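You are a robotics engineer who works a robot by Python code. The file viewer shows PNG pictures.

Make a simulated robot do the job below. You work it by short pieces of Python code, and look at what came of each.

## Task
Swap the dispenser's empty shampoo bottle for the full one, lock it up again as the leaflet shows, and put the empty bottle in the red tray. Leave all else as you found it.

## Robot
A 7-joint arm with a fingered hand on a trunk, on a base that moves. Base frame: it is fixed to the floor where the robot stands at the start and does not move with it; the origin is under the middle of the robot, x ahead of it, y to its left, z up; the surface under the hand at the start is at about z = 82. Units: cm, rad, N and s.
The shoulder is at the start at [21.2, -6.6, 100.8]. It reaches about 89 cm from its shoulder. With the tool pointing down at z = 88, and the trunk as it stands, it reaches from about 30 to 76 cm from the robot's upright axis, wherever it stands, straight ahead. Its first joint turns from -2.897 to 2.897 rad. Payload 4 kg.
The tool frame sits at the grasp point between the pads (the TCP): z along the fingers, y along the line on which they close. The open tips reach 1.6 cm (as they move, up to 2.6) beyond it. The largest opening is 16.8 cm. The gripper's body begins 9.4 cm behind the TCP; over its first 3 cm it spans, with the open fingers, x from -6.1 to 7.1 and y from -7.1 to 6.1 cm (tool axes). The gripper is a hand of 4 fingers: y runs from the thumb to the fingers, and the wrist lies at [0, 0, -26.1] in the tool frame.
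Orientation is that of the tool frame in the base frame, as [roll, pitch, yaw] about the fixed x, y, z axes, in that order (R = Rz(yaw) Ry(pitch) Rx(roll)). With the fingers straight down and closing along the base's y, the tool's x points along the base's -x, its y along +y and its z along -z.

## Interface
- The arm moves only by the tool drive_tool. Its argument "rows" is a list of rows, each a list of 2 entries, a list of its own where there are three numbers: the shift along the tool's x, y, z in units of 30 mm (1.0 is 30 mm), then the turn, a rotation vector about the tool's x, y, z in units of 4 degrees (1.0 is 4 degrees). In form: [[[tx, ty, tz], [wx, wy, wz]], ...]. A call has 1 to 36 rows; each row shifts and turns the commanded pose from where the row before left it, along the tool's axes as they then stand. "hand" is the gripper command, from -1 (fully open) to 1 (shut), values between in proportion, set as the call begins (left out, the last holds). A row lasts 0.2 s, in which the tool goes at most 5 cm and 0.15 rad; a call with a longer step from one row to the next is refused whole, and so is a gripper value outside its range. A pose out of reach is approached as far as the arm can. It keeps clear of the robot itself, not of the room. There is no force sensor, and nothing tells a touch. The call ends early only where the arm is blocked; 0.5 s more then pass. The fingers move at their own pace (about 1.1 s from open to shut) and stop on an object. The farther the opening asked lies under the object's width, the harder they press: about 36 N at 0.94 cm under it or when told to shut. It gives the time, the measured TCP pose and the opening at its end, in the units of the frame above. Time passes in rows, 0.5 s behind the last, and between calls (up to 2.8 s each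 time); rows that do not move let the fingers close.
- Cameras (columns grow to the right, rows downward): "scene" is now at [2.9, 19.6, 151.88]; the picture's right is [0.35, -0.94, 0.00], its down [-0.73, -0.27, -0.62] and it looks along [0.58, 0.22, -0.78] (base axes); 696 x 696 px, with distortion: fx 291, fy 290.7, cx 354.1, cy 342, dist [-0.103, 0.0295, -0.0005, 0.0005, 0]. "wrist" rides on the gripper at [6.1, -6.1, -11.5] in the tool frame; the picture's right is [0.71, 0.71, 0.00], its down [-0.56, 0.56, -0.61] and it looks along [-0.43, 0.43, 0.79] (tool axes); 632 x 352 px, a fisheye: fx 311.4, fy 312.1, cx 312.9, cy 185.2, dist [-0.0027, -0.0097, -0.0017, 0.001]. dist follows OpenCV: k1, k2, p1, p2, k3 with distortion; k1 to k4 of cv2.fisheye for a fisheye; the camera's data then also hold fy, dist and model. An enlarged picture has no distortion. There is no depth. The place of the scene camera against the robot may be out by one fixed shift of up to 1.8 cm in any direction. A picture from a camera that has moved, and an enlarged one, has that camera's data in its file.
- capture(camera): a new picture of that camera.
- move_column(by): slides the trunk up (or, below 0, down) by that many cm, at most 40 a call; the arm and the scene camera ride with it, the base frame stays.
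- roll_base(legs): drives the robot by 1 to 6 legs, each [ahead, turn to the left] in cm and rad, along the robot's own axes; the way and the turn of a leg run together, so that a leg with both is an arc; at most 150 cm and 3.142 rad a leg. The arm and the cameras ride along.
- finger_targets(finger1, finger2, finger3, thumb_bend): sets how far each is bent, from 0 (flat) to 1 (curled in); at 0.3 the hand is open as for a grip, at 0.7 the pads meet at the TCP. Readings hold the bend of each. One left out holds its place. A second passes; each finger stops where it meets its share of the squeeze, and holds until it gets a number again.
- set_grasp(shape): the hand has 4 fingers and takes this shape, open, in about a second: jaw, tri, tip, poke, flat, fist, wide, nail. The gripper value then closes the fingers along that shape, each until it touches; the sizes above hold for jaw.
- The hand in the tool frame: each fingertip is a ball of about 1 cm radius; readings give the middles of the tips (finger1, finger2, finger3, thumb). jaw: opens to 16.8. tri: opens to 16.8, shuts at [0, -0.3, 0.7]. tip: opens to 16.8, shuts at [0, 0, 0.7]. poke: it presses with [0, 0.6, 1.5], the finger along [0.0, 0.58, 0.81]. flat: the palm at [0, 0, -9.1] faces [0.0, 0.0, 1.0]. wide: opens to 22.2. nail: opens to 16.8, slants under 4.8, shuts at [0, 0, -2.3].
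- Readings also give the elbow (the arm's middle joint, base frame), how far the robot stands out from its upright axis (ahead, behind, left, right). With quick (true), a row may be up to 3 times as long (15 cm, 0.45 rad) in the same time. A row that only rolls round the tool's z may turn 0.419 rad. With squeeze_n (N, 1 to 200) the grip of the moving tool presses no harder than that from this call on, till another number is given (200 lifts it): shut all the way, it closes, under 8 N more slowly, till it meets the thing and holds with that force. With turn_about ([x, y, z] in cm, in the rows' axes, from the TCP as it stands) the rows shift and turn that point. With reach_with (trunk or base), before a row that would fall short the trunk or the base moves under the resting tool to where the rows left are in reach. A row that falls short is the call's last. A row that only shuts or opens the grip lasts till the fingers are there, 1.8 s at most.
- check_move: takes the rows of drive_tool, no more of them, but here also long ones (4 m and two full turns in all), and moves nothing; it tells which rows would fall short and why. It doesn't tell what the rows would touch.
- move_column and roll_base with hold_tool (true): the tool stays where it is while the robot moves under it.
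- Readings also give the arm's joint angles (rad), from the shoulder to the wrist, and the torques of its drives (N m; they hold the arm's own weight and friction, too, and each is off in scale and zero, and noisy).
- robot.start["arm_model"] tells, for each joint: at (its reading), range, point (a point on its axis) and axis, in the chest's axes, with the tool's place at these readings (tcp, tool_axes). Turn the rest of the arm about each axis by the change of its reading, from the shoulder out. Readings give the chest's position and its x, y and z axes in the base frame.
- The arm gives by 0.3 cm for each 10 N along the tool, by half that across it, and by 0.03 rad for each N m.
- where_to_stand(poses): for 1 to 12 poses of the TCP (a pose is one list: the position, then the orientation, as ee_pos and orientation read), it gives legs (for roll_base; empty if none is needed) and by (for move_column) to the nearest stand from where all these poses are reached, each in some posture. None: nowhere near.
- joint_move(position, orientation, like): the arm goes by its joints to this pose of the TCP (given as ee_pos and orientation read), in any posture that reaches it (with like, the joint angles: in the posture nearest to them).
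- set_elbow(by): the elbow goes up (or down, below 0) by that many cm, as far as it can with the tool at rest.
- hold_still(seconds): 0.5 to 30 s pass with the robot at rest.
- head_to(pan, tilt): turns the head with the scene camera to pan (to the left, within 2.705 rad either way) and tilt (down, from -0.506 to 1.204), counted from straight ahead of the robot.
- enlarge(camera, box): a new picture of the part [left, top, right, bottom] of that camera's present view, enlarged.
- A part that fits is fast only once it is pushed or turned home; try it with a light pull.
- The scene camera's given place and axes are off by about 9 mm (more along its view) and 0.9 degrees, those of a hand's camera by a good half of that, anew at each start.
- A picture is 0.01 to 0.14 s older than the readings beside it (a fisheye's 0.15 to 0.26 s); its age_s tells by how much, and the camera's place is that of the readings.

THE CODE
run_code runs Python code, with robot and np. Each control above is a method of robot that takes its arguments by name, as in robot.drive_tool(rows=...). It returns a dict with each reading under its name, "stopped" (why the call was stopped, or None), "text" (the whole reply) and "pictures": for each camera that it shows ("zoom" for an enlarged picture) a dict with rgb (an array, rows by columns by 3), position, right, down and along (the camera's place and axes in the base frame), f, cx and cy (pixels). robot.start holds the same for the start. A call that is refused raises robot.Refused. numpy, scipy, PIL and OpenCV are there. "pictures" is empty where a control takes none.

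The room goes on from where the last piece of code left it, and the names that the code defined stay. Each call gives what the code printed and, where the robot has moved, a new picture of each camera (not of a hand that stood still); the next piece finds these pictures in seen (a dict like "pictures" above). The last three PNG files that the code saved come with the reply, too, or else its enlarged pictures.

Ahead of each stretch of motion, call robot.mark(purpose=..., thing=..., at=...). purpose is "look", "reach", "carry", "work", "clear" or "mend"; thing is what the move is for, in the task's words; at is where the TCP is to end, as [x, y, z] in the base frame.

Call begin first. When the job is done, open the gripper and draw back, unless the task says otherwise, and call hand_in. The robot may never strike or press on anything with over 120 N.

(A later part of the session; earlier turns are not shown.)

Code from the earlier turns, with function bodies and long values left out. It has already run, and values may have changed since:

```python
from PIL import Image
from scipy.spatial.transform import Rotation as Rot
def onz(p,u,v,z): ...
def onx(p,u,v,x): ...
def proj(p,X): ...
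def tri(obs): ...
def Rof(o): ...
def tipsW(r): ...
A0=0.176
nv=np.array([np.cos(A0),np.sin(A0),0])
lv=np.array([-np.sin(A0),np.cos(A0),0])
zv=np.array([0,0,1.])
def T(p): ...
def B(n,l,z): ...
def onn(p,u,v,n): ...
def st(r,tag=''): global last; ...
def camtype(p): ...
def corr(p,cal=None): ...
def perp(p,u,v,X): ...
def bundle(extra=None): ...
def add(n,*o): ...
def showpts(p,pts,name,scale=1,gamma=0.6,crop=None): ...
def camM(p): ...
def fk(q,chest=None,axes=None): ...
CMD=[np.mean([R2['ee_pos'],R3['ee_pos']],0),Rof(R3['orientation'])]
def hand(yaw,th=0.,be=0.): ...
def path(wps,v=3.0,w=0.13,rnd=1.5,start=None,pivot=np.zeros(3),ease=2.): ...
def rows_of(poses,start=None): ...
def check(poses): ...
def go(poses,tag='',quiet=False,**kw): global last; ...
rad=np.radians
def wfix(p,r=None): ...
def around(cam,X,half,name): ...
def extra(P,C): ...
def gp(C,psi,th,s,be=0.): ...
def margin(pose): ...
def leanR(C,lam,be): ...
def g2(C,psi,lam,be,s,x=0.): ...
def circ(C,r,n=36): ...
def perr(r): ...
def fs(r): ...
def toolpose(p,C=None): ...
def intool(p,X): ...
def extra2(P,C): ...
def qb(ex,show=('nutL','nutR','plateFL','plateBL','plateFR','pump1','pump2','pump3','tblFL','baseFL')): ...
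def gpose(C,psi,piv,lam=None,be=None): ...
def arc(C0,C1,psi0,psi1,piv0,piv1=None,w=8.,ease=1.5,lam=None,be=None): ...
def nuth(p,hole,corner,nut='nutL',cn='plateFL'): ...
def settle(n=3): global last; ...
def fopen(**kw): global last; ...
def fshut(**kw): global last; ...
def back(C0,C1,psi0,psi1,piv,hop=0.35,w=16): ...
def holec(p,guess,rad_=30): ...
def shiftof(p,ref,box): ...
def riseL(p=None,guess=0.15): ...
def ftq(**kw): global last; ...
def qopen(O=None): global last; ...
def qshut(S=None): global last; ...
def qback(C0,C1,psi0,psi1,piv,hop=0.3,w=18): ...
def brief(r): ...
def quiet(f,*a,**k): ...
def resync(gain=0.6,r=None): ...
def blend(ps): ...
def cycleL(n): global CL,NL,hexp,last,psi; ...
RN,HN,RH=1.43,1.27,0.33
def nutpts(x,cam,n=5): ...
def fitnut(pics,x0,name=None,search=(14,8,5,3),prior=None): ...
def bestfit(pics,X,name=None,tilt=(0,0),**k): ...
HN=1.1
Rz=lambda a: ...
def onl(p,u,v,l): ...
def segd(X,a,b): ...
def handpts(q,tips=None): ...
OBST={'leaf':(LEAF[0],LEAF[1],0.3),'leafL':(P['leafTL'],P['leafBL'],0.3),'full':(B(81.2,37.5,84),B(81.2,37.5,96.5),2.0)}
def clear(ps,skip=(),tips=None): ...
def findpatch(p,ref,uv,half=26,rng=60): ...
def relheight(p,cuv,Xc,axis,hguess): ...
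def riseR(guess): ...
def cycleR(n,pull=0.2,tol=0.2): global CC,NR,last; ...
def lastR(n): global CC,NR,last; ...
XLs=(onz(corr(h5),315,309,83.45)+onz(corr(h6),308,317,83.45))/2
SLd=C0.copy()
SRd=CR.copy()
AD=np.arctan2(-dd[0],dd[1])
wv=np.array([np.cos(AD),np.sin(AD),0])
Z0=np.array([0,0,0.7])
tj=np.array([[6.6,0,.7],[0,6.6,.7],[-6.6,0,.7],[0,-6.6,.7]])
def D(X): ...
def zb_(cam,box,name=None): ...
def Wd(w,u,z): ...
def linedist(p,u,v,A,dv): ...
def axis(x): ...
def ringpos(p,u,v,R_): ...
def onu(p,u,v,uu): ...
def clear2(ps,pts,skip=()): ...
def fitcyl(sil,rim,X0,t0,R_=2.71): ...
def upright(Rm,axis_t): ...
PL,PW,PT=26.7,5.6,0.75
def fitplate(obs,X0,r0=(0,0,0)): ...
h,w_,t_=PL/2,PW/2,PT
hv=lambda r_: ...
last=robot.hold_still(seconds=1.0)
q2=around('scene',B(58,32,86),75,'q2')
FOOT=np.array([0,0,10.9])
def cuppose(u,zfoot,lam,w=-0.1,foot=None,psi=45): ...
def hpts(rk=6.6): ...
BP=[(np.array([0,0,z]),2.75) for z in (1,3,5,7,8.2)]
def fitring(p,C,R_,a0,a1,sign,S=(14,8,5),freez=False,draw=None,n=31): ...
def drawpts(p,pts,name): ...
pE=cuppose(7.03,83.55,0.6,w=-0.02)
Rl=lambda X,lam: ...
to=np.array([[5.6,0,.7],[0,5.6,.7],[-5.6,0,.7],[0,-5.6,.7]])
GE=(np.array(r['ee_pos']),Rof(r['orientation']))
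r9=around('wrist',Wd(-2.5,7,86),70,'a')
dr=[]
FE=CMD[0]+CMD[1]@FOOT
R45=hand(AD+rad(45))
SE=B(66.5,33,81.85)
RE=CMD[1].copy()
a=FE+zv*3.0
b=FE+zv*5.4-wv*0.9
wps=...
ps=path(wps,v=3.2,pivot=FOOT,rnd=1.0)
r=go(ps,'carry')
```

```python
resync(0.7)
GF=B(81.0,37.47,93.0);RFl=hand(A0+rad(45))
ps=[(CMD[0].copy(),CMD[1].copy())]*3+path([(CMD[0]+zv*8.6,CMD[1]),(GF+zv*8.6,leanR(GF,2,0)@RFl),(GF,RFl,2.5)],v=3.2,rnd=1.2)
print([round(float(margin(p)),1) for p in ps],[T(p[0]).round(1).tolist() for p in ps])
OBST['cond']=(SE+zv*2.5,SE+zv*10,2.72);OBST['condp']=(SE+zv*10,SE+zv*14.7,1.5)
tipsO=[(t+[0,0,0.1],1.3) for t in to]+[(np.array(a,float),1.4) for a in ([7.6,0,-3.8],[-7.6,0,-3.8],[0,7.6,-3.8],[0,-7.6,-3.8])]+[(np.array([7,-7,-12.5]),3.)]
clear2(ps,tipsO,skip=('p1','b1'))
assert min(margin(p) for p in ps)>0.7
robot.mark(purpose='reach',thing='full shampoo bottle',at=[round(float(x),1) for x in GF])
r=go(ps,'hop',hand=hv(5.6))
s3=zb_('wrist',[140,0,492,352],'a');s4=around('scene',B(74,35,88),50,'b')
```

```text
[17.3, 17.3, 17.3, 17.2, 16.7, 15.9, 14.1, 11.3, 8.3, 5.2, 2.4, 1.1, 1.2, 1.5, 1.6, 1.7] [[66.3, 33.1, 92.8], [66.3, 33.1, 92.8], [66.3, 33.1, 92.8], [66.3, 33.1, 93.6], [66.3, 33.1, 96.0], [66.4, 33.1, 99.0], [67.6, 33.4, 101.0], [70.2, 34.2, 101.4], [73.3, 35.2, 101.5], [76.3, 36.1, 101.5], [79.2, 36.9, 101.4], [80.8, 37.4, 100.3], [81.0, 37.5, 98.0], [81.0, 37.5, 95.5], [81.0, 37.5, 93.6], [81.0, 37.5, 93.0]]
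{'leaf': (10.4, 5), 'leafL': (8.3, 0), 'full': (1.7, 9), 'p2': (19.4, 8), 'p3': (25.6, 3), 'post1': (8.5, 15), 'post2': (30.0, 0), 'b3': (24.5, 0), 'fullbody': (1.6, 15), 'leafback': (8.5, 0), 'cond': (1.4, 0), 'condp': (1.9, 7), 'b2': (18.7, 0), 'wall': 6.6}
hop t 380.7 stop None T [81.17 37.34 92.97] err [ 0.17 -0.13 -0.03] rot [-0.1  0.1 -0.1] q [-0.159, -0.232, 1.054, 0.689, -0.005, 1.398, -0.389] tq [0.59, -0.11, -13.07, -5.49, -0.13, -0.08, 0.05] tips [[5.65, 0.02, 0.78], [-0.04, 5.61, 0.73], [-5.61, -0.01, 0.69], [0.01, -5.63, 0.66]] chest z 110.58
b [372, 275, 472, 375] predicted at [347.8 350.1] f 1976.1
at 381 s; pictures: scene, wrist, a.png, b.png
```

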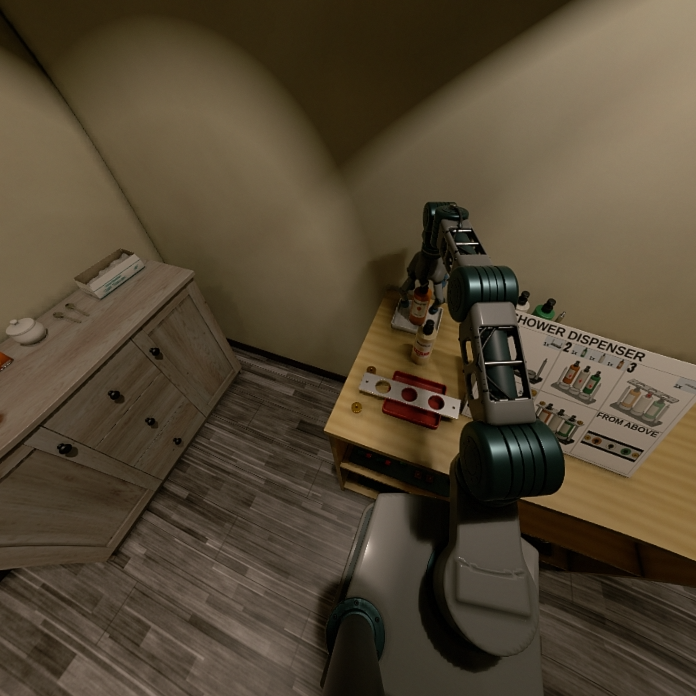

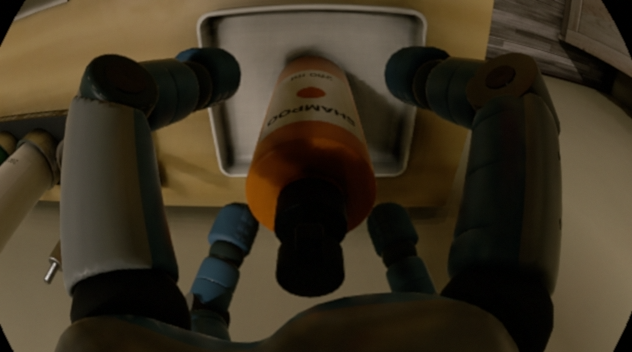

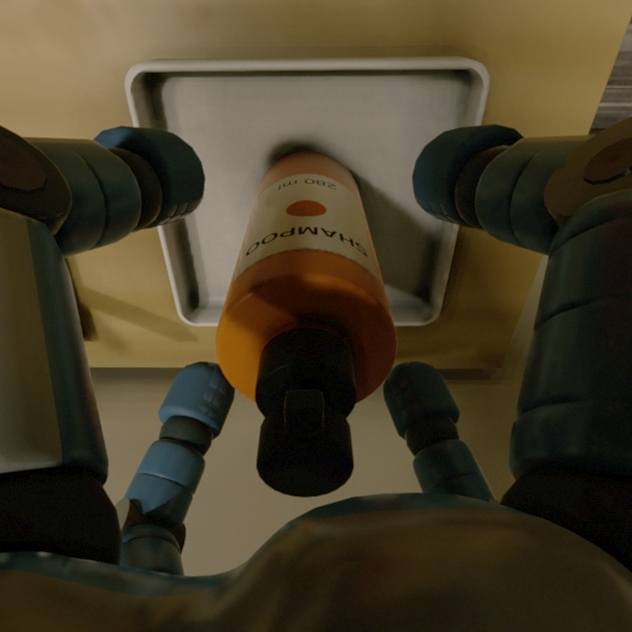

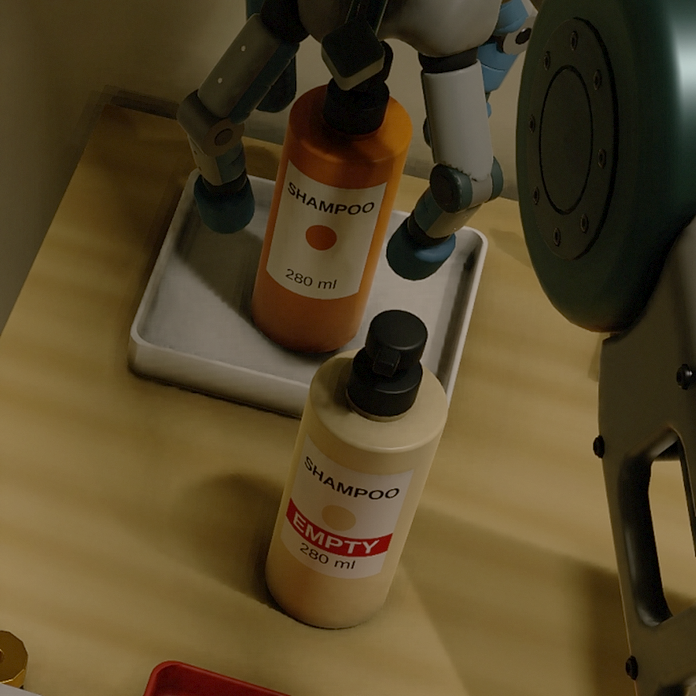

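```python
resync(0.8)
g=CMD[0]+nv*0.2
robot.mark(purpose='reach',thing='full shampoo bottle',at=[round(float(x),1) for x in g])
r=go([(g,CMD[1].copy())]*3,'close',hand=0.44,squeeze_n=25);print(r['gripper_width'])
s5=zb_('wrist',[140,0,492,352],'a')
FF=CMD[0]+CMD[1]@FOOT
pH=cuppose(6.97,86.7,1.5,w=-0.05);FH=pH[0]+pH[1]@FOOT
a=FF+zv*4.2
wps=[(a,leanR(a,1.5,0)@CMD[1],1.8),(B(77.5,27,89.8),R45),(B(78.5,18,90.2),R45),(FH+zv*1.8-wv*1.5,Rl(FH,2.2),2.2),(FH,pH[1],1.2)]
ps=path(wps,v=3.2,pivot=FOOT,rnd=1.0)
print(len(ps),[round(float(margin(p)),1) for p in ps])
clear2(ps,hpts(),skip=('full','fullbody','p1','b1'));clear2(ps,BP,skip=('full','fullbody','p1','b1'))
```

```text
close t 381.7 stop None T [81.31 37.53 92.96] err [-0.03  0.16 -0.02] rot [-0.  0. -0.] q [-0.166, -0.223, 1.066, 0.668, -0.005, 1.407, -0.391] tq [0.18, 0.03, -13.08, -5.64, -0.11, 0.2, 0.02] tips [[3.35, 0.0, 0.57], [-0.04, 3.51, 0.58], [-3.45, 0.03, 0.59], [-0.06, -3.51, 0.54]] chest z 110.57
5.25
16 [1.4, 1.5, 1.6, 2.4, 3.6, 4.8, 5.8, 6.2, 6.3, 5.9, 5.0, 3.7, 2.7, 1.7, 1.2, 1.0]
{'leaf': (2.6, 10), 'leafL': (2.6, 10), 'p2': (1.9, 12), 'p3': (8.0, 13), 'post1': (1.0, 13), 'post2': (13.3, 15), 'b3': (8.6, 15), 'leafback': (2.6, 10), 'cond': (7.3, 0), 'condp': (6.9, 0), 'b2': (2.3, 15), 'wall': 2.1}
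{'leaf': (11.8, 8), 'leafL': (11.7, 8), 'p2': (2.9, 15), 'p3': (10.1, 15), 'post1': (1.3, 15), 'post2': (15.2, 15), 'b3': (8.9, 15), 'leafback': (6.4, 9), 'cond': (7.0, 5), 'condp': (8.2, 5), 'b2': (1.7, 15), 'wall': 6.1}
at 382 s; pictures: scene, wrist, a.png
```

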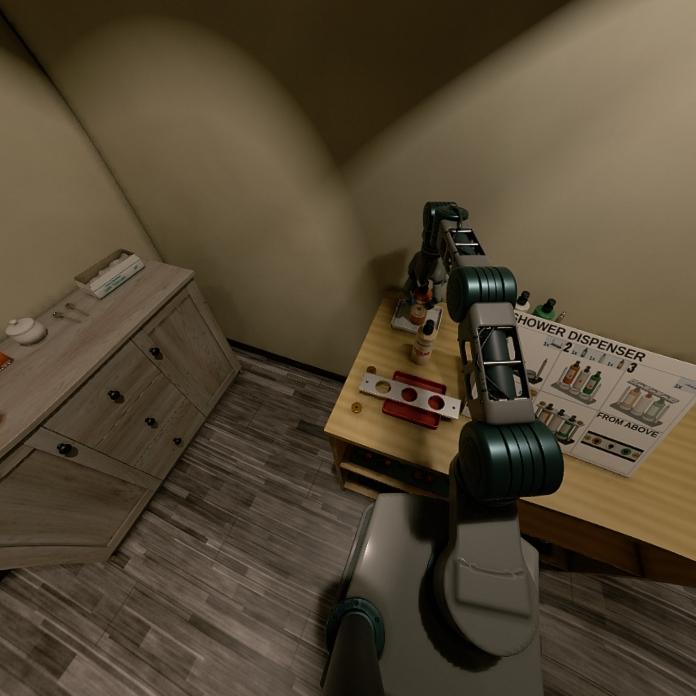

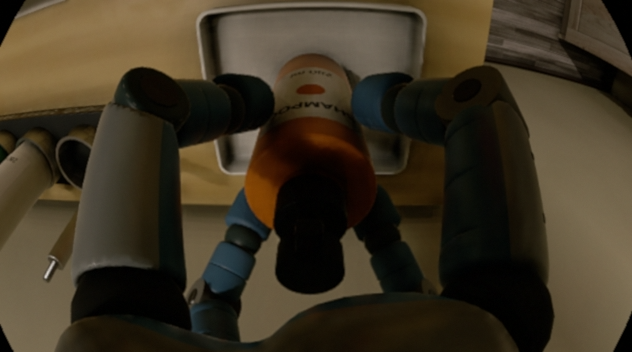

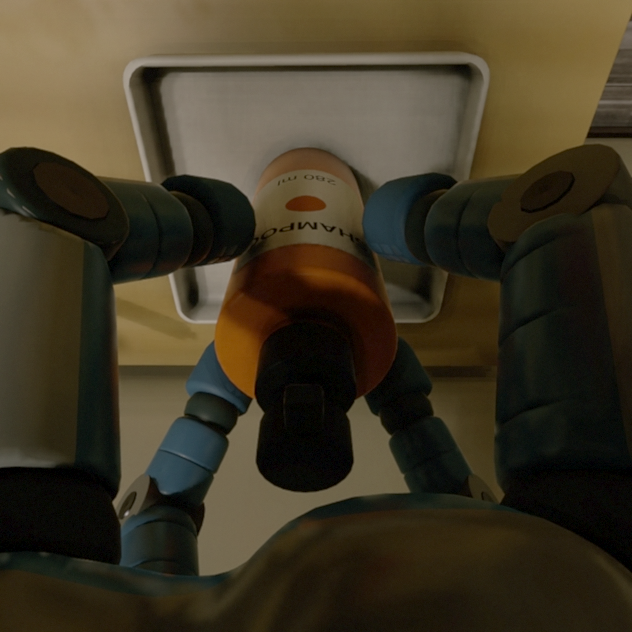

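```python
r=robot.capture(camera='wrist');print(r['text'][:900])
s5=zb_('wrist',[140,0,492,352],'a')
```

```text
taken
at 382 s; pictures: a.png
```

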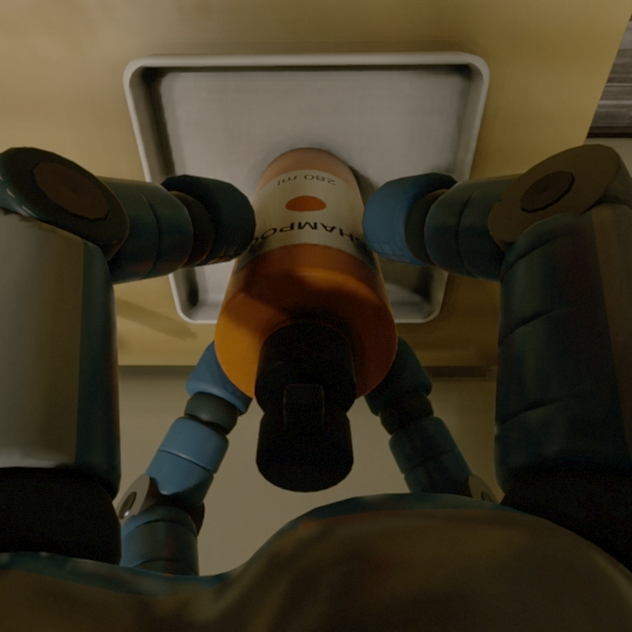

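```python
robot.mark(purpose='carry',thing='full shampoo bottle',at=[round(float(x),1) for x in pH[0]])
r=go([(CMD[0].copy(),CMD[1].copy())]*2+ps,'carry');print(r['gripper_width'])
s6=around('wrist',Wd(-2.5,7,86),60,'a');s7=around('scene',Wd(0,7,91),45,'b')
ft=np.array(last['ee_pos'])+Rof(last['orientation'])@FOOT;print('foot pred',D(ft))
dr=[]
Co=fitring(s6,Wd(-0.2,6.95,85.5),3.15,-80,80,1,draw=dr);Ci=fitring(s6,Co,2.82,-55,55,-1,draw=dr)
Cb=fitring(s6,ft+zv*0.1-wv*0.2,2.7,-55,55,1,draw=dr,S=(10,6,4));Cbz=fitring(s6,Cb,2.7,-65,65,1,S=(5,),freez=True)
drawpts(s6,dr,'a')
```

```text
carry t 385.8 stop None T [85.26 16.56 97.68] err [-0.12  0.02  0.08] rot [ 0.  -0.3  0.2] q [0.077, -0.145, 0.983, 0.66, 0.012, 1.47, -0.653] tq [0.75, -0.26, -14.03, -6.34, 0.14, -0.15, -0.08] tips [[3.21, 0.04, 0.58], [-0.06, 3.28, 0.62], [-3.33, -0.02, 0.54], [0.03, -3.24, 0.48]] chest z 110.57
5.22
a [252, 0, 372, 115] predicted at [320.2 340.3] f 1378.7
b [445, 262, 535, 352] predicted at [340.8 358.3] f 2082.3
foot pred [-0.119  6.996 86.785]
ring 3.15 D [-0.26  6.95 85.5 ] n 31 res 0.004
ring 2.82 D [-0.27  6.96 85.5 ] n 31 res 0.004
ring 2.7 D [-0.3   6.93 86.89] n 31 res 0.006
ring 2.7 D [-0.36  6.93 87.13] n 30 res 0.003
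at 386 s; pictures: scene, wrist, b.png, a.png
```

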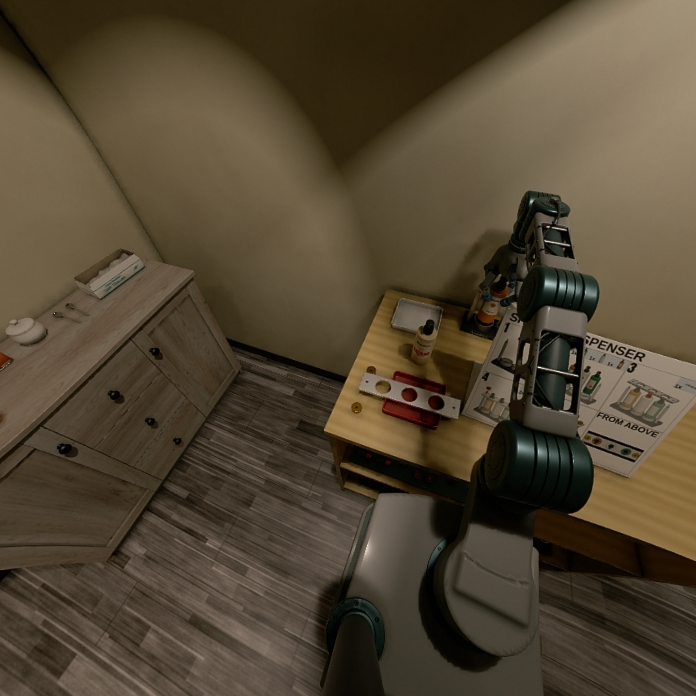

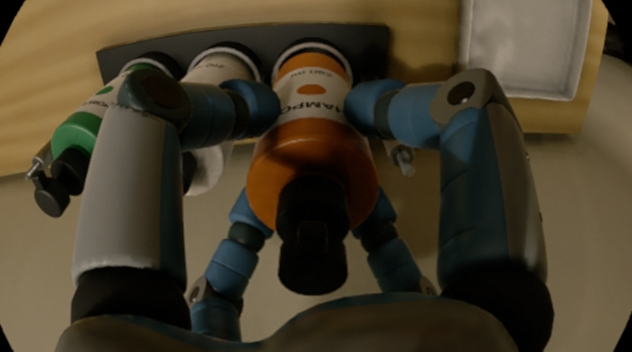

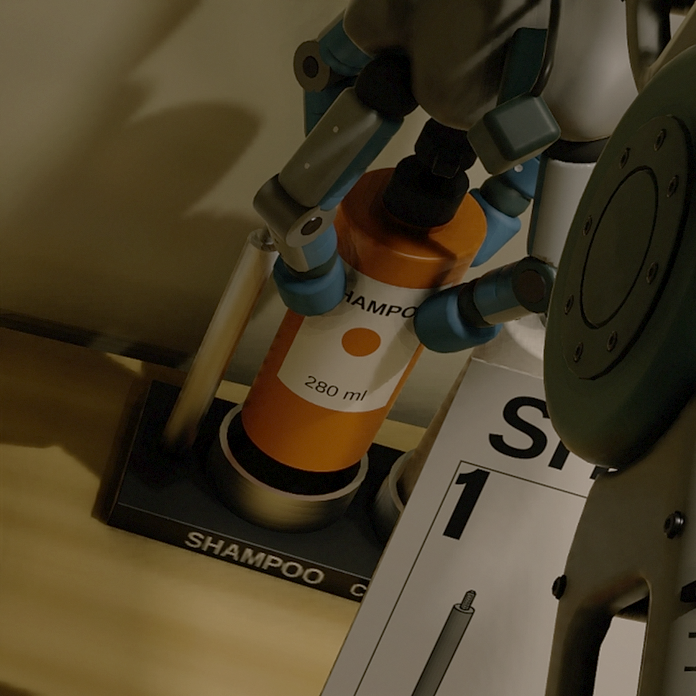

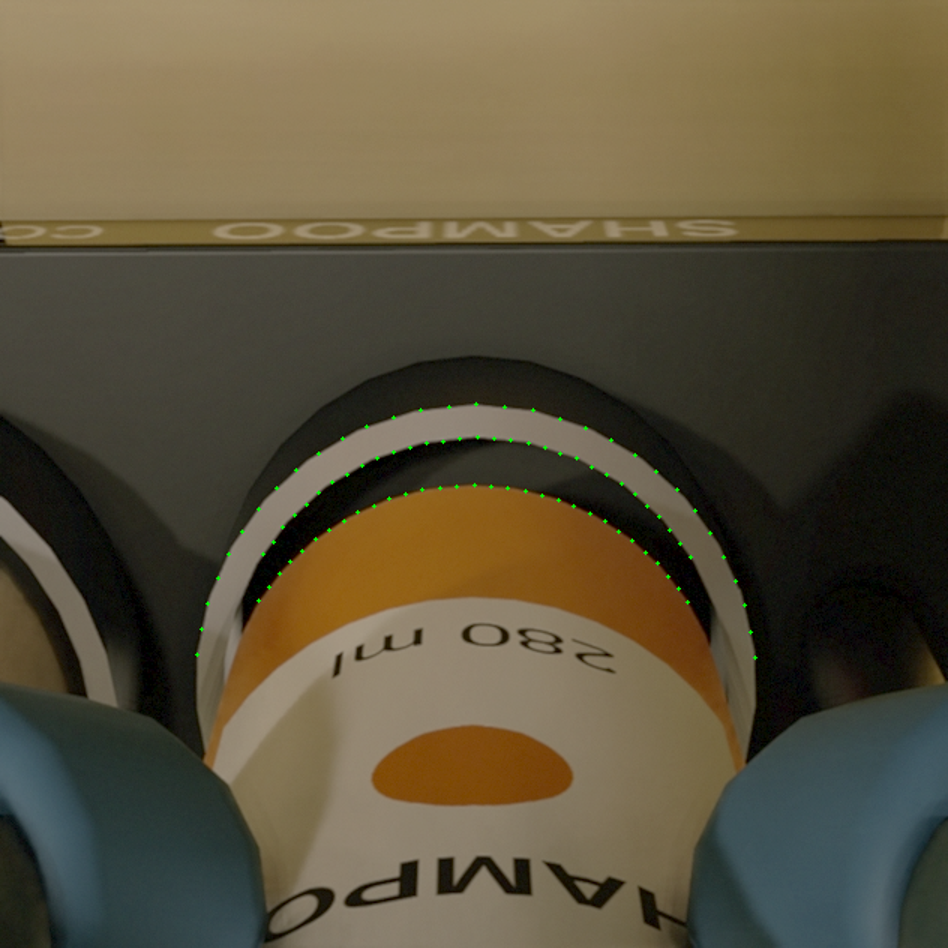

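```python
f0=CMD[0]+CMD[1]@FOOT;dl=(Co-Cb)*[1,1,0]+wv*0.02
Rf=leanR(f0,-0.9,0)@CMD[1]
ps=path([(f0+dl-zv*0.7,CMD[1],0.6),(f0+dl-zv*3.45,Rf,0.6)],pivot=FOOT,rnd=0.3,ease=1.5)
print(len(ps),margin(ps[-1]))
robot.mark(purpose='carry',thing='full shampoo bottle',at=[round(float(x),1) for x in ps[-1][0]])
r=go(ps,'down')
s8=around('wrist',Wd(-2.5,7,86),70,'a');s9=around('scene',Wd(0,7,91),45,'b')
```

```text
8 1.08457262579266
down t 387.8 stop None T [85.57 16.75 94.1 ] err [-0.03  0.19 -0.05] rot [ 0.3 -0.4  0.2] q [0.079, -0.141, 1.035, 0.682, -0.028, 1.407, -0.62] tq [0.27, 0.11, -14.17, -6.66, -0.13, 0.08, 0.07] tips [[3.25, 0.03, 0.63], [-0.06, 3.28, 0.62], [-3.45, 0.0, 0.57], [0.1, -3.24, 0.61]] chest z 110.58
a [241, 0, 381, 137] predicted at [313.3 350.4] f 1178.8
b [445, 262, 535, 352] predicted at [340.8 358.2] f 2082.3
at 388 s; pictures: scene, wrist, a.png, b.png
```

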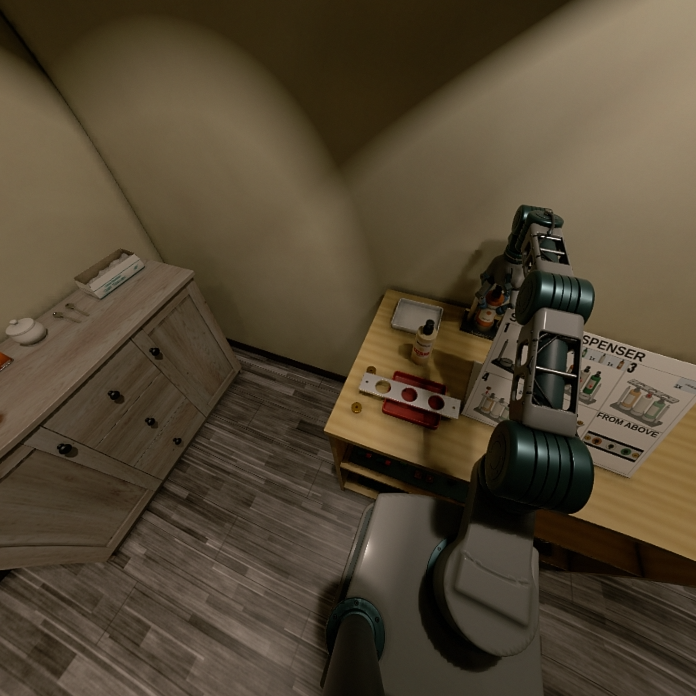

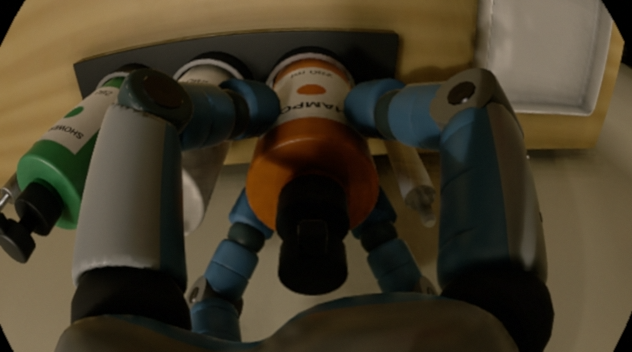

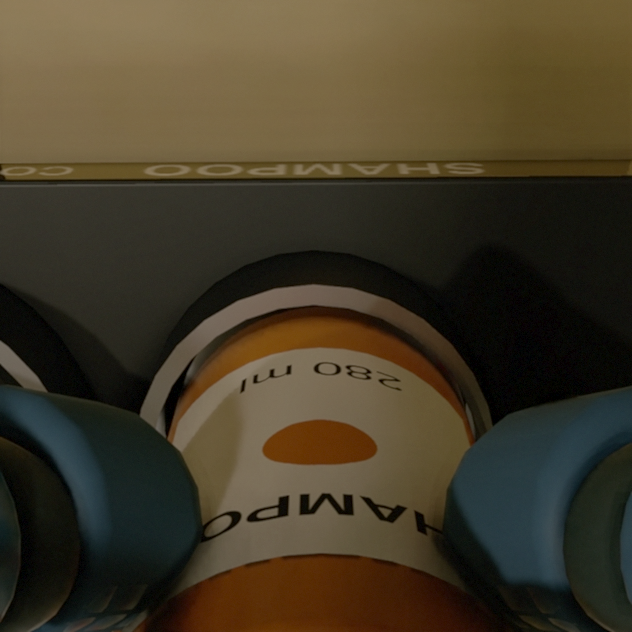

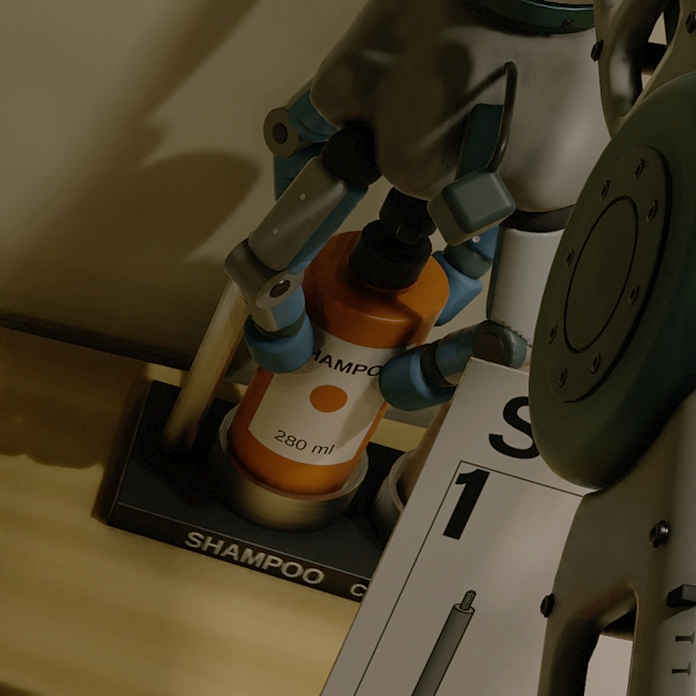

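```python
t1=around('scene',B(51.7,33.3,84.5),62,'a')
Image.fromarray((255*(q2['rgb']/255.)**0.7).astype(np.uint8)).save('b.png')
print(PL,PW,PT,w_,t_,type(h),h if np.isscalar(h) else '',tj,Z0 if np.isscalar(Z0) else type(Z0),np.linalg.norm(SLd-SRd),D(SLd),D(SRd))
```

```text
a [347, 332, 471, 456] predicted at [341.9 340.7] f 1582.6
26.7 5.6 0.75 2.8 0.75 <class 'float'> 13.35 [[ 6.6  0.   0.7]
 [ 0.   6.6  0.7]
 [-6.6  0.   0.7]
 [ 0.  -6.6  0.7]] <class 'numpy.ndarray'> 23.657325062924027 [-0.    11.829 98.171] [ -0.    -11.829  98.17 ]
at 388 s; pictures: a.png, b.png
```

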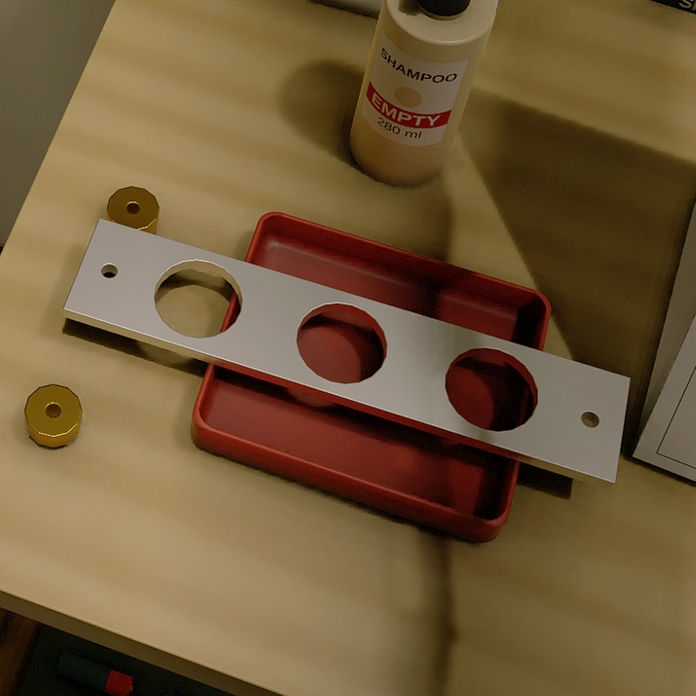

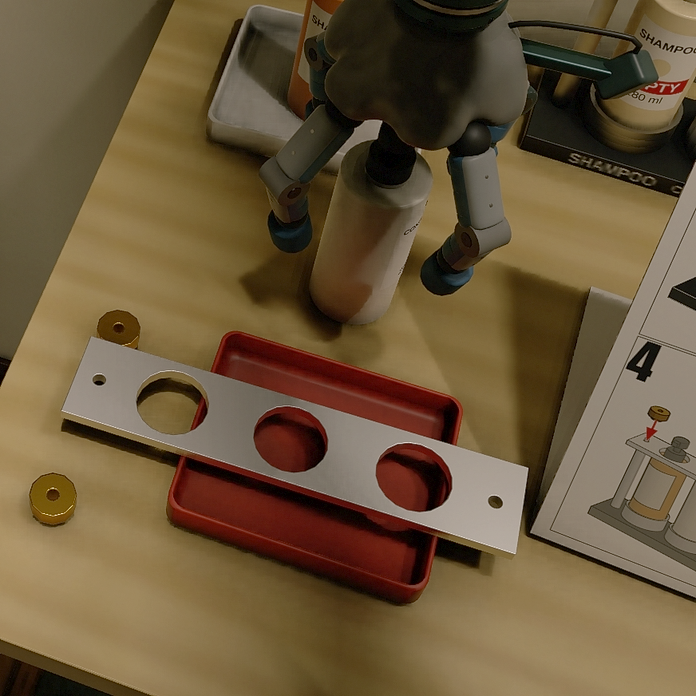

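```python
HS=11.83
obs=[(t1,110,270,(0,HS,0)),(t1,591,419,(0,-HS,0)),(t1,63.5,310,(-2.8,13.35,0)),(t1,99,219,(2.8,13.35,0)),(t1,629.5,377.5,(2.8,-13.35,0)),(t1,615,481.5,(-2.8,-13.35,0))]
xp=fitplate(obs,[51.7,33.3,84.6])
q=corr(t1)
for nm,uv in dict(hl=(110,270),hr=(591,419),FL=(63.5,310),BL=(99,219),BR=(629.5,377.5),FR=(615,481.5),rimB_in=(400,255),rimB_out=(400,249),rimF_in=(350,474),rimF_out=(350,481),rimL=(232,305),rimR=(545,335)).items():
    print(nm,T(onz(q,*uv,84.6 if not nm.startswith('rim') else 83.85)).round(2))
GPL=B(51.7,33.3,85.1);RP=hand(A0)
hov=B(51.2,33.3,99.5)
resync(0.7)
a=CMD[0]+zv*8.2
ps=[(CMD[0].copy(),CMD[1].copy())]*3+path([(a,Rl(a,3.8),2.6),(B(72,25,103.5),hand(A0+rad(25))),(B(57,32,103),RP),(hov,RP)],v=3.8,rnd=1.2)
print(len(ps),[round(float(margin(p)),1) for p in ps])
for k in ('full','fullbody'): OBST.pop(k)
clear2(ps,tipsO+[(np.array([0,0,-26.]),7.5),(np.array([0,0,-16.]),7.3)])
```

```text
centre [51.55 33.25 84.59] rot(n,l,z) [0.4 0.2 0.8] res 0.08
 low corners [array([54.16, 46.64, 83.93]), array([54.53, 19.94, 83.72]), array([48.56, 46.56, 83.95]), array([48.94, 19.86, 83.74])]
hl [51.52 45.13 84.6 ]
hr [51.65 21.39 84.6 ]
FL [48.57 46.55 84.6 ]
BL [54.19 46.63 84.6 ]
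BR [54.45 19.97 84.6 ]
FR [48.9  19.92 84.6 ]
rimB_in [57.88 31.67 83.85]
rimB_out [58.23 31.74 83.85]
rimF_in [45.44 31.31 83.85]
rimF_out [45.11 31.23 83.85]
rimL [52.14 38.9  83.85]
rimR [55.82 24.01 83.85]
19 [1.2, 1.2, 1.2, 1.2, 1.1, 0.9, 1.1, 2.5, 4.8, 7.2, 9.6, 12.1, 15.0, 17.9, 20.6, 23.3, 26.3, 28.5, 29.3]
{'leaf': (1.4, 10), 'leafL': (1.2, 10), 'p1': (1.8, 8), 'p2': (2.3, 5), 'p3': (7.6, 3), 'post1': (1.8, 0), 'post2': (12.4, 0), 'b1': (1.4, 0), 'b3': (7.2, 0), 'leafback': (1.1, 10), 'cond': (6.7, 14), 'condp': (3.3, 12), 'b2': (1.2, 0), 'wall': 1.7}
at 388 s; pictures: none, as the robot has not moved
```

```python
hov=B(51.0,33.25,99.0)
ps=[(CMD[0].copy(),CMD[1].copy())]*3+path([(a+zv*0.3,Rl(a,3.9),2.6),(B(75,27,104),hand(A0+rad(25))),(B(58,33,103),RP),(hov,RP)],v=3.8,rnd=1.2)
print(len(ps),min(margin(p) for p in ps))
clear2(ps,tipsO+[(np.array([0,0,-26.]),7.5),(np.array([0,0,-16.]),7.3)])
robot.mark(purpose='reach',thing='top plate of the dispenser',at=[round(float(x),1) for x in GPL])
r=go(ps,'toplate',hand=hv(5.4))
last=robot.set_grasp(shape='tip');fs(last)
t2=zb_('wrist',[60,0,560,352],'a');t3=around('scene',Wd(0,7,91),45,'b')
```

```text
20 0.8612411196427558
{'leaf': (3.7, 10), 'leafL': (3.7, 10), 'p1': (1.3, 8), 'p2': (2.3, 5), 'p3': (7.6, 3), 'post1': (1.8, 0), 'post2': (12.4, 0), 'b1': (1.4, 0), 'b3': (7.2, 0), 'leafback': (3.5, 10), 'cond': (6.3, 16), 'condp': (3.0, 15), 'b2': (1.2, 0), 'wall': 1.7}
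toplate t 393.0 stop None T [50.98 33.33 99.16] err [-0.02  0.08  0.16] rot [-0.1  0.1  0.1] q [-0.031, -0.74, -0.126, 2.248, 0.002, 1.023, 0.77] tq [0.66, 0.67, -4.2, -5.58, -0.14, 0.18, -0.02] tips [[5.3, -0.03, 0.65], [0.0, 5.4, 0.7], [-5.28, 0.0, 0.61], [-0.01, -5.38, 0.71]] chest z 110.6
393.9 [0.1, 0.3, 0.08, 0.3] [[11.91, 0.0, -0.95], [0.03, 9.24, 0.69], [-12.0, 0.04, -0.97], [0.02, -9.33, 0.77]] (array([0.01, 0.09, 0.17]), array([-0.1,  0.3,  0.1])) [0.55, 0.01, -4.24, -5.32, -0.01, 0.09, 0.01]
b [445, 262, 535, 352] predicted at [339.9 359.7] f 2082.3
at 394 s; pictures: scene, wrist, a.png, b.png
```

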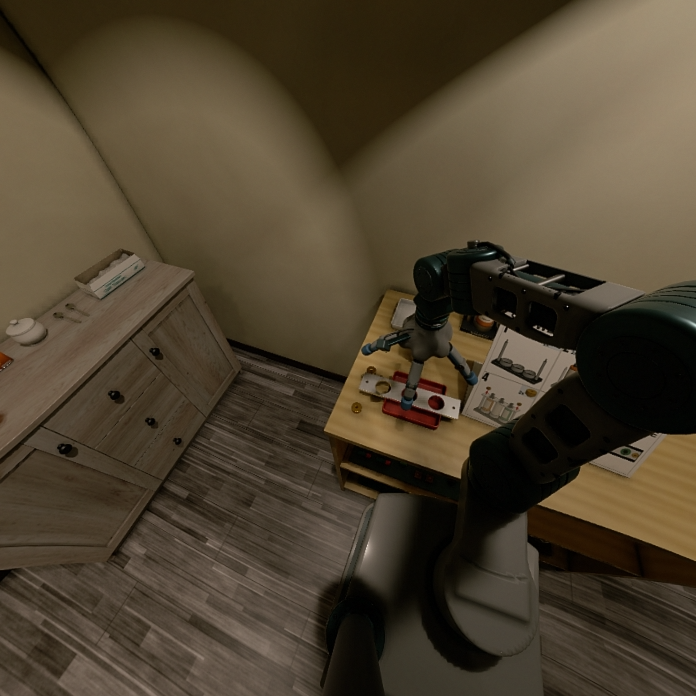

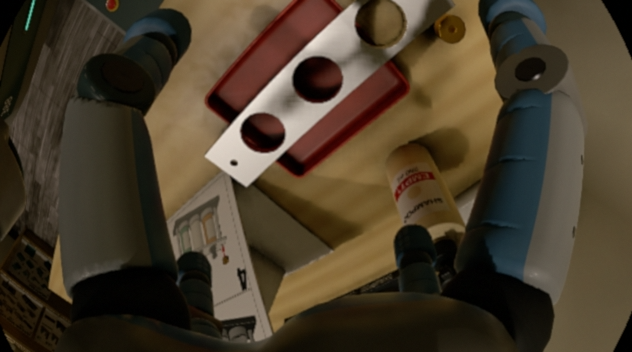

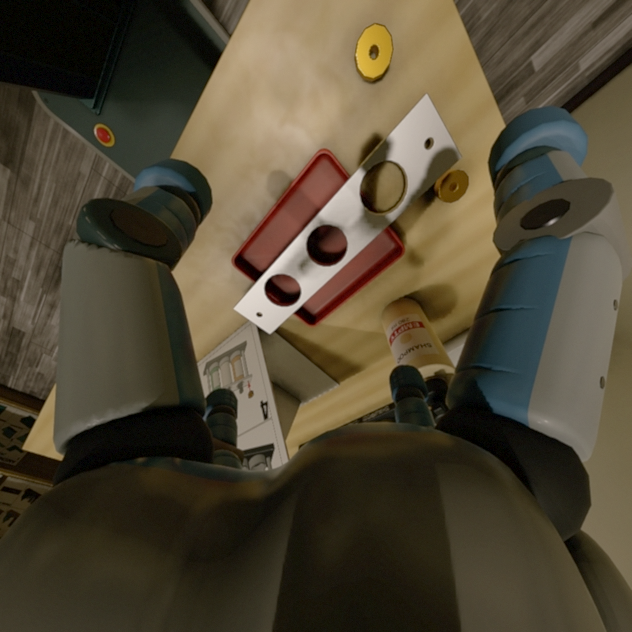

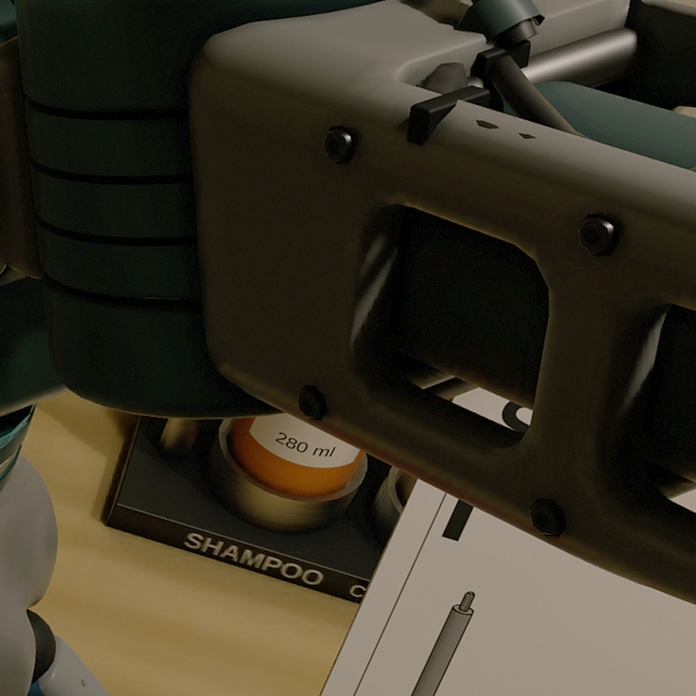

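```python
t4=zb_('wrist',[190,0,470,200],'a')
q=corr(t4)
Rm=np.stack([nv,lv,zv],1);Rp=Rm@Rot.from_rotvec(xp[3:]).as_matrix();Cp=Rm@xp[:3]
pts=[Cp+Rp@np.array(a) for a in [(0,HS,0),(0,-HS,0),(-2.8,13.35,0),(2.8,13.35,0),(2.8,-13.35,0),(-2.8,-13.35,0)]]
print(proj(q,pts).round(1))
showpts(t4,pts+circ(Cp,2.12)+circ(Cp+Rp@[0,7.2,0],2.12)+circ(Cp+Rp@[0,-7.2,0],2.12),'a',scale=2)
```

```text
[[507.6  86.8]
 [128.6 470. ]
 [503.2 -28.2]
 [583.7 116. ]
 [152.6 513.4]
 [ 70.1 456.3]]
at 394 s; pictures: a.png
```

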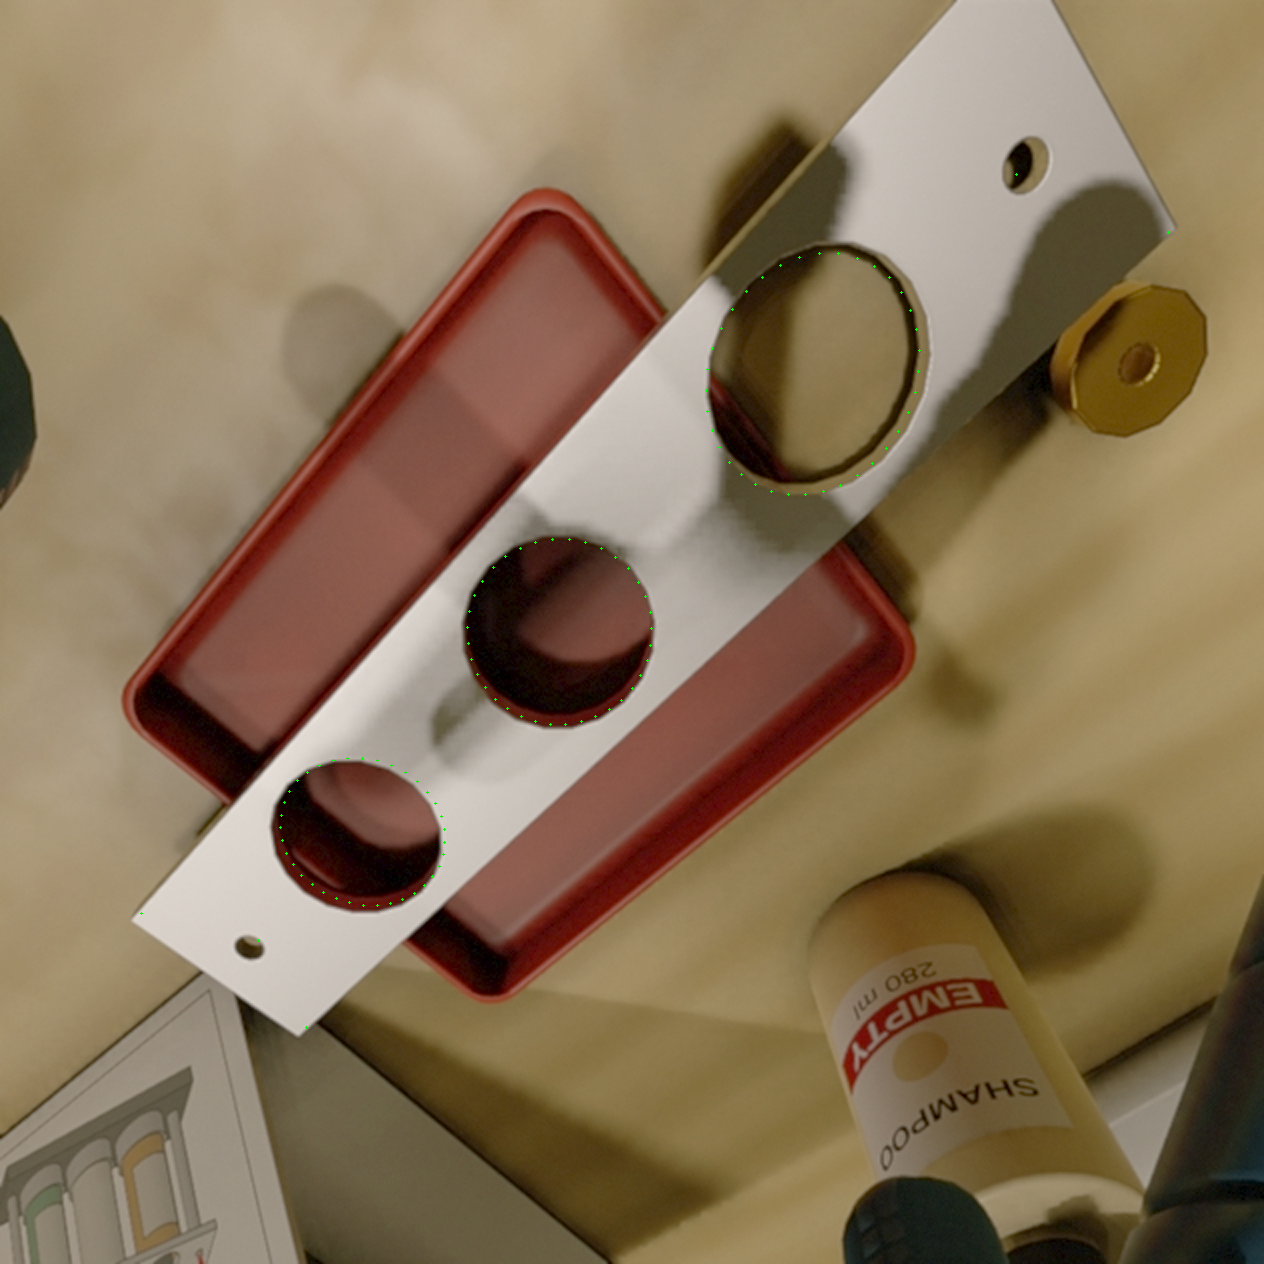

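```python
c2_=lambda u,v:((u+.5)/2-.5,(v+.5)/2-.5)
Wp=dict(hl=c2_(1027,165),hr=c2_(249.5,947),BL=c2_(1177,228),BR=c2_(300,1037),FR=c2_(131,920),nut=c2_(1139,363))
Sp=dict(hl=(110,270),hr=(591,419),BL=(99,219),BR=(629.5,377.5),FR=(615,481.5),nut=(133,207))
XX={}
for k in Wp:
    X,e=tri([(corr(t4),*Wp[k]),(corr(t1),*Sp[k])]);XX[k]=X;print(k,T(X).round(2),e,T(onz(corr(t4),*Wp[k],84.6 if k!='nut' else 83.45)).round(2))
print(np.linalg.norm(XX['hl']-XX['hr']),np.linalg.norm(XX['BL']-XX['BR']),np.linalg.norm(XX['FR']-XX['BR']),T(XLs))
x=bestfit([t4],XLs)
print(RN,HN,RH)
```

```text
hl [51.33 45.14 84.97] [0.07, 0.07] [51.43 45.31 84.6 ]
hr [51.54 21.4  84.89] [0.06, 0.06] [51.66 21.15 84.6 ]
BL [54.18 46.7  84.69] [0.09, 0.09] [54.25 46.81 84.6 ]
BR [54.36 19.99 84.96] [0.12, 0.12] [54.6  19.62 84.6 ]
FR [48.74 19.96 85.04] [0.08, 0.08] [48.86 19.56 84.6 ]
nut [56.26 45.48 83.43] [0.06, 0.06] [56.27 45.53 83.45]
23.740551584758393 26.711712168095776 5.617018856205026 [56.303 45.158 83.45 ]
nut top [56.5  45.64 82.88] tilt(about n,l) deg [-0.6  0.4] phase 3.7 n [80] med res 0.16 off []
1.43 1.1 0.33
at 394 s; pictures: none, as the robot has not moved
```

```python
resync(0.7)
RP=hand(A0+rad(0.6));pre=B(51.48,33.27,88.0)
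ps=path([(pre,RP)],v=3.0)
robot.mark(purpose='reach',thing='top plate of the dispenser',at=[round(float(x),1) for x in B(51.48,33.27,85.4)])
r=go(ps,'pre',hand=hv(4.5));print(r['bend'],r['gripper_width'])
t5=zb_('wrist',[100,0,532,352],'a');t6=around('scene',B(51.7,33.3,86),62,'b')
```

```text
pre t 395.6 stop None T [51.58 33.22 88.07] err [ 0.1  -0.05  0.07] rot [-0.1 -0.1 -0. ] q [-0.037, -0.716, 0.168, 2.386, 0.003, 0.588, 0.742] tq [0.6, -0.19, -6.04, -3.33, 0.03, 0.02, 0.01] tips [[12.4, 0.0, -1.29], [0.04, 4.72, 0.74], [-12.46, -0.02, -1.34], [-0.02, -4.53, 0.71]] chest z 110.6
[0.04, 0.52, 0.05, 0.53] 7.37
b [348, 329, 472, 453] predicted at [340.8 343.1] f 1583.6
at 396 s; pictures: scene, wrist, a.png, b.png
```

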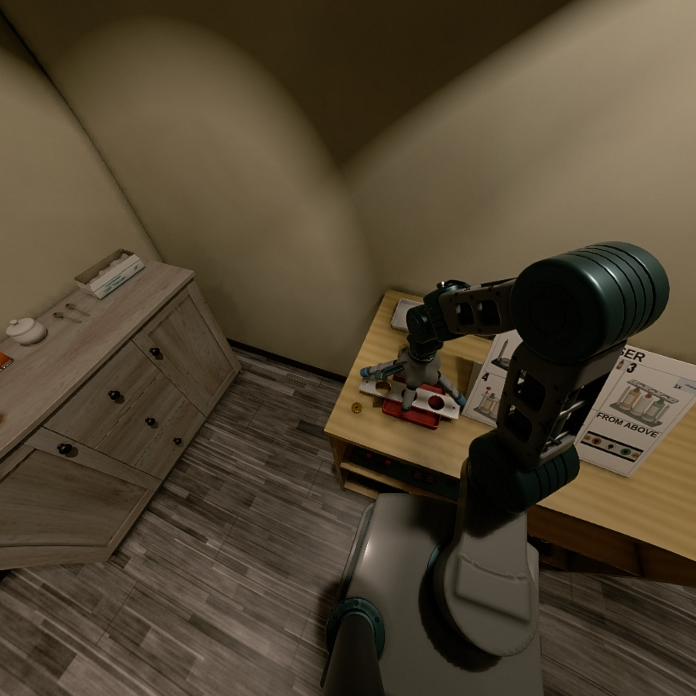

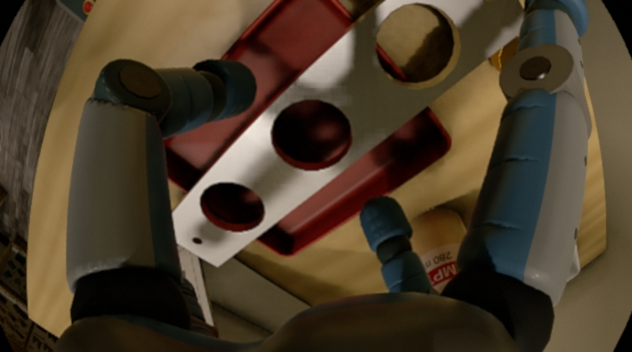

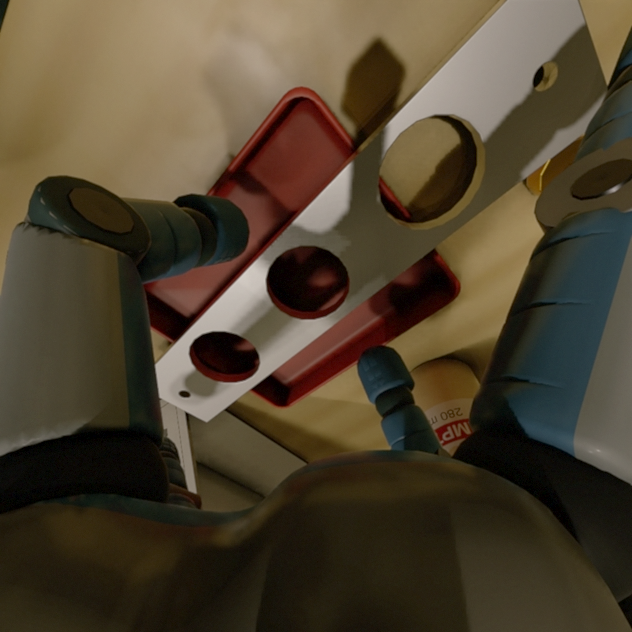

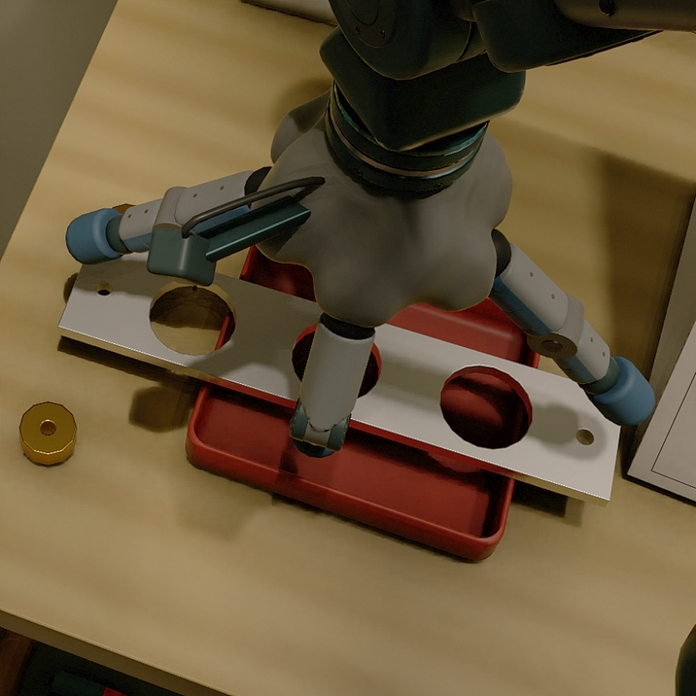

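```python
t7=zb_('wrist',[400,0,560,60],'a');t8=zb_('wrist',[165,190,265,290],'b')
```

```text
at 396 s; pictures: a.png, b.png
```

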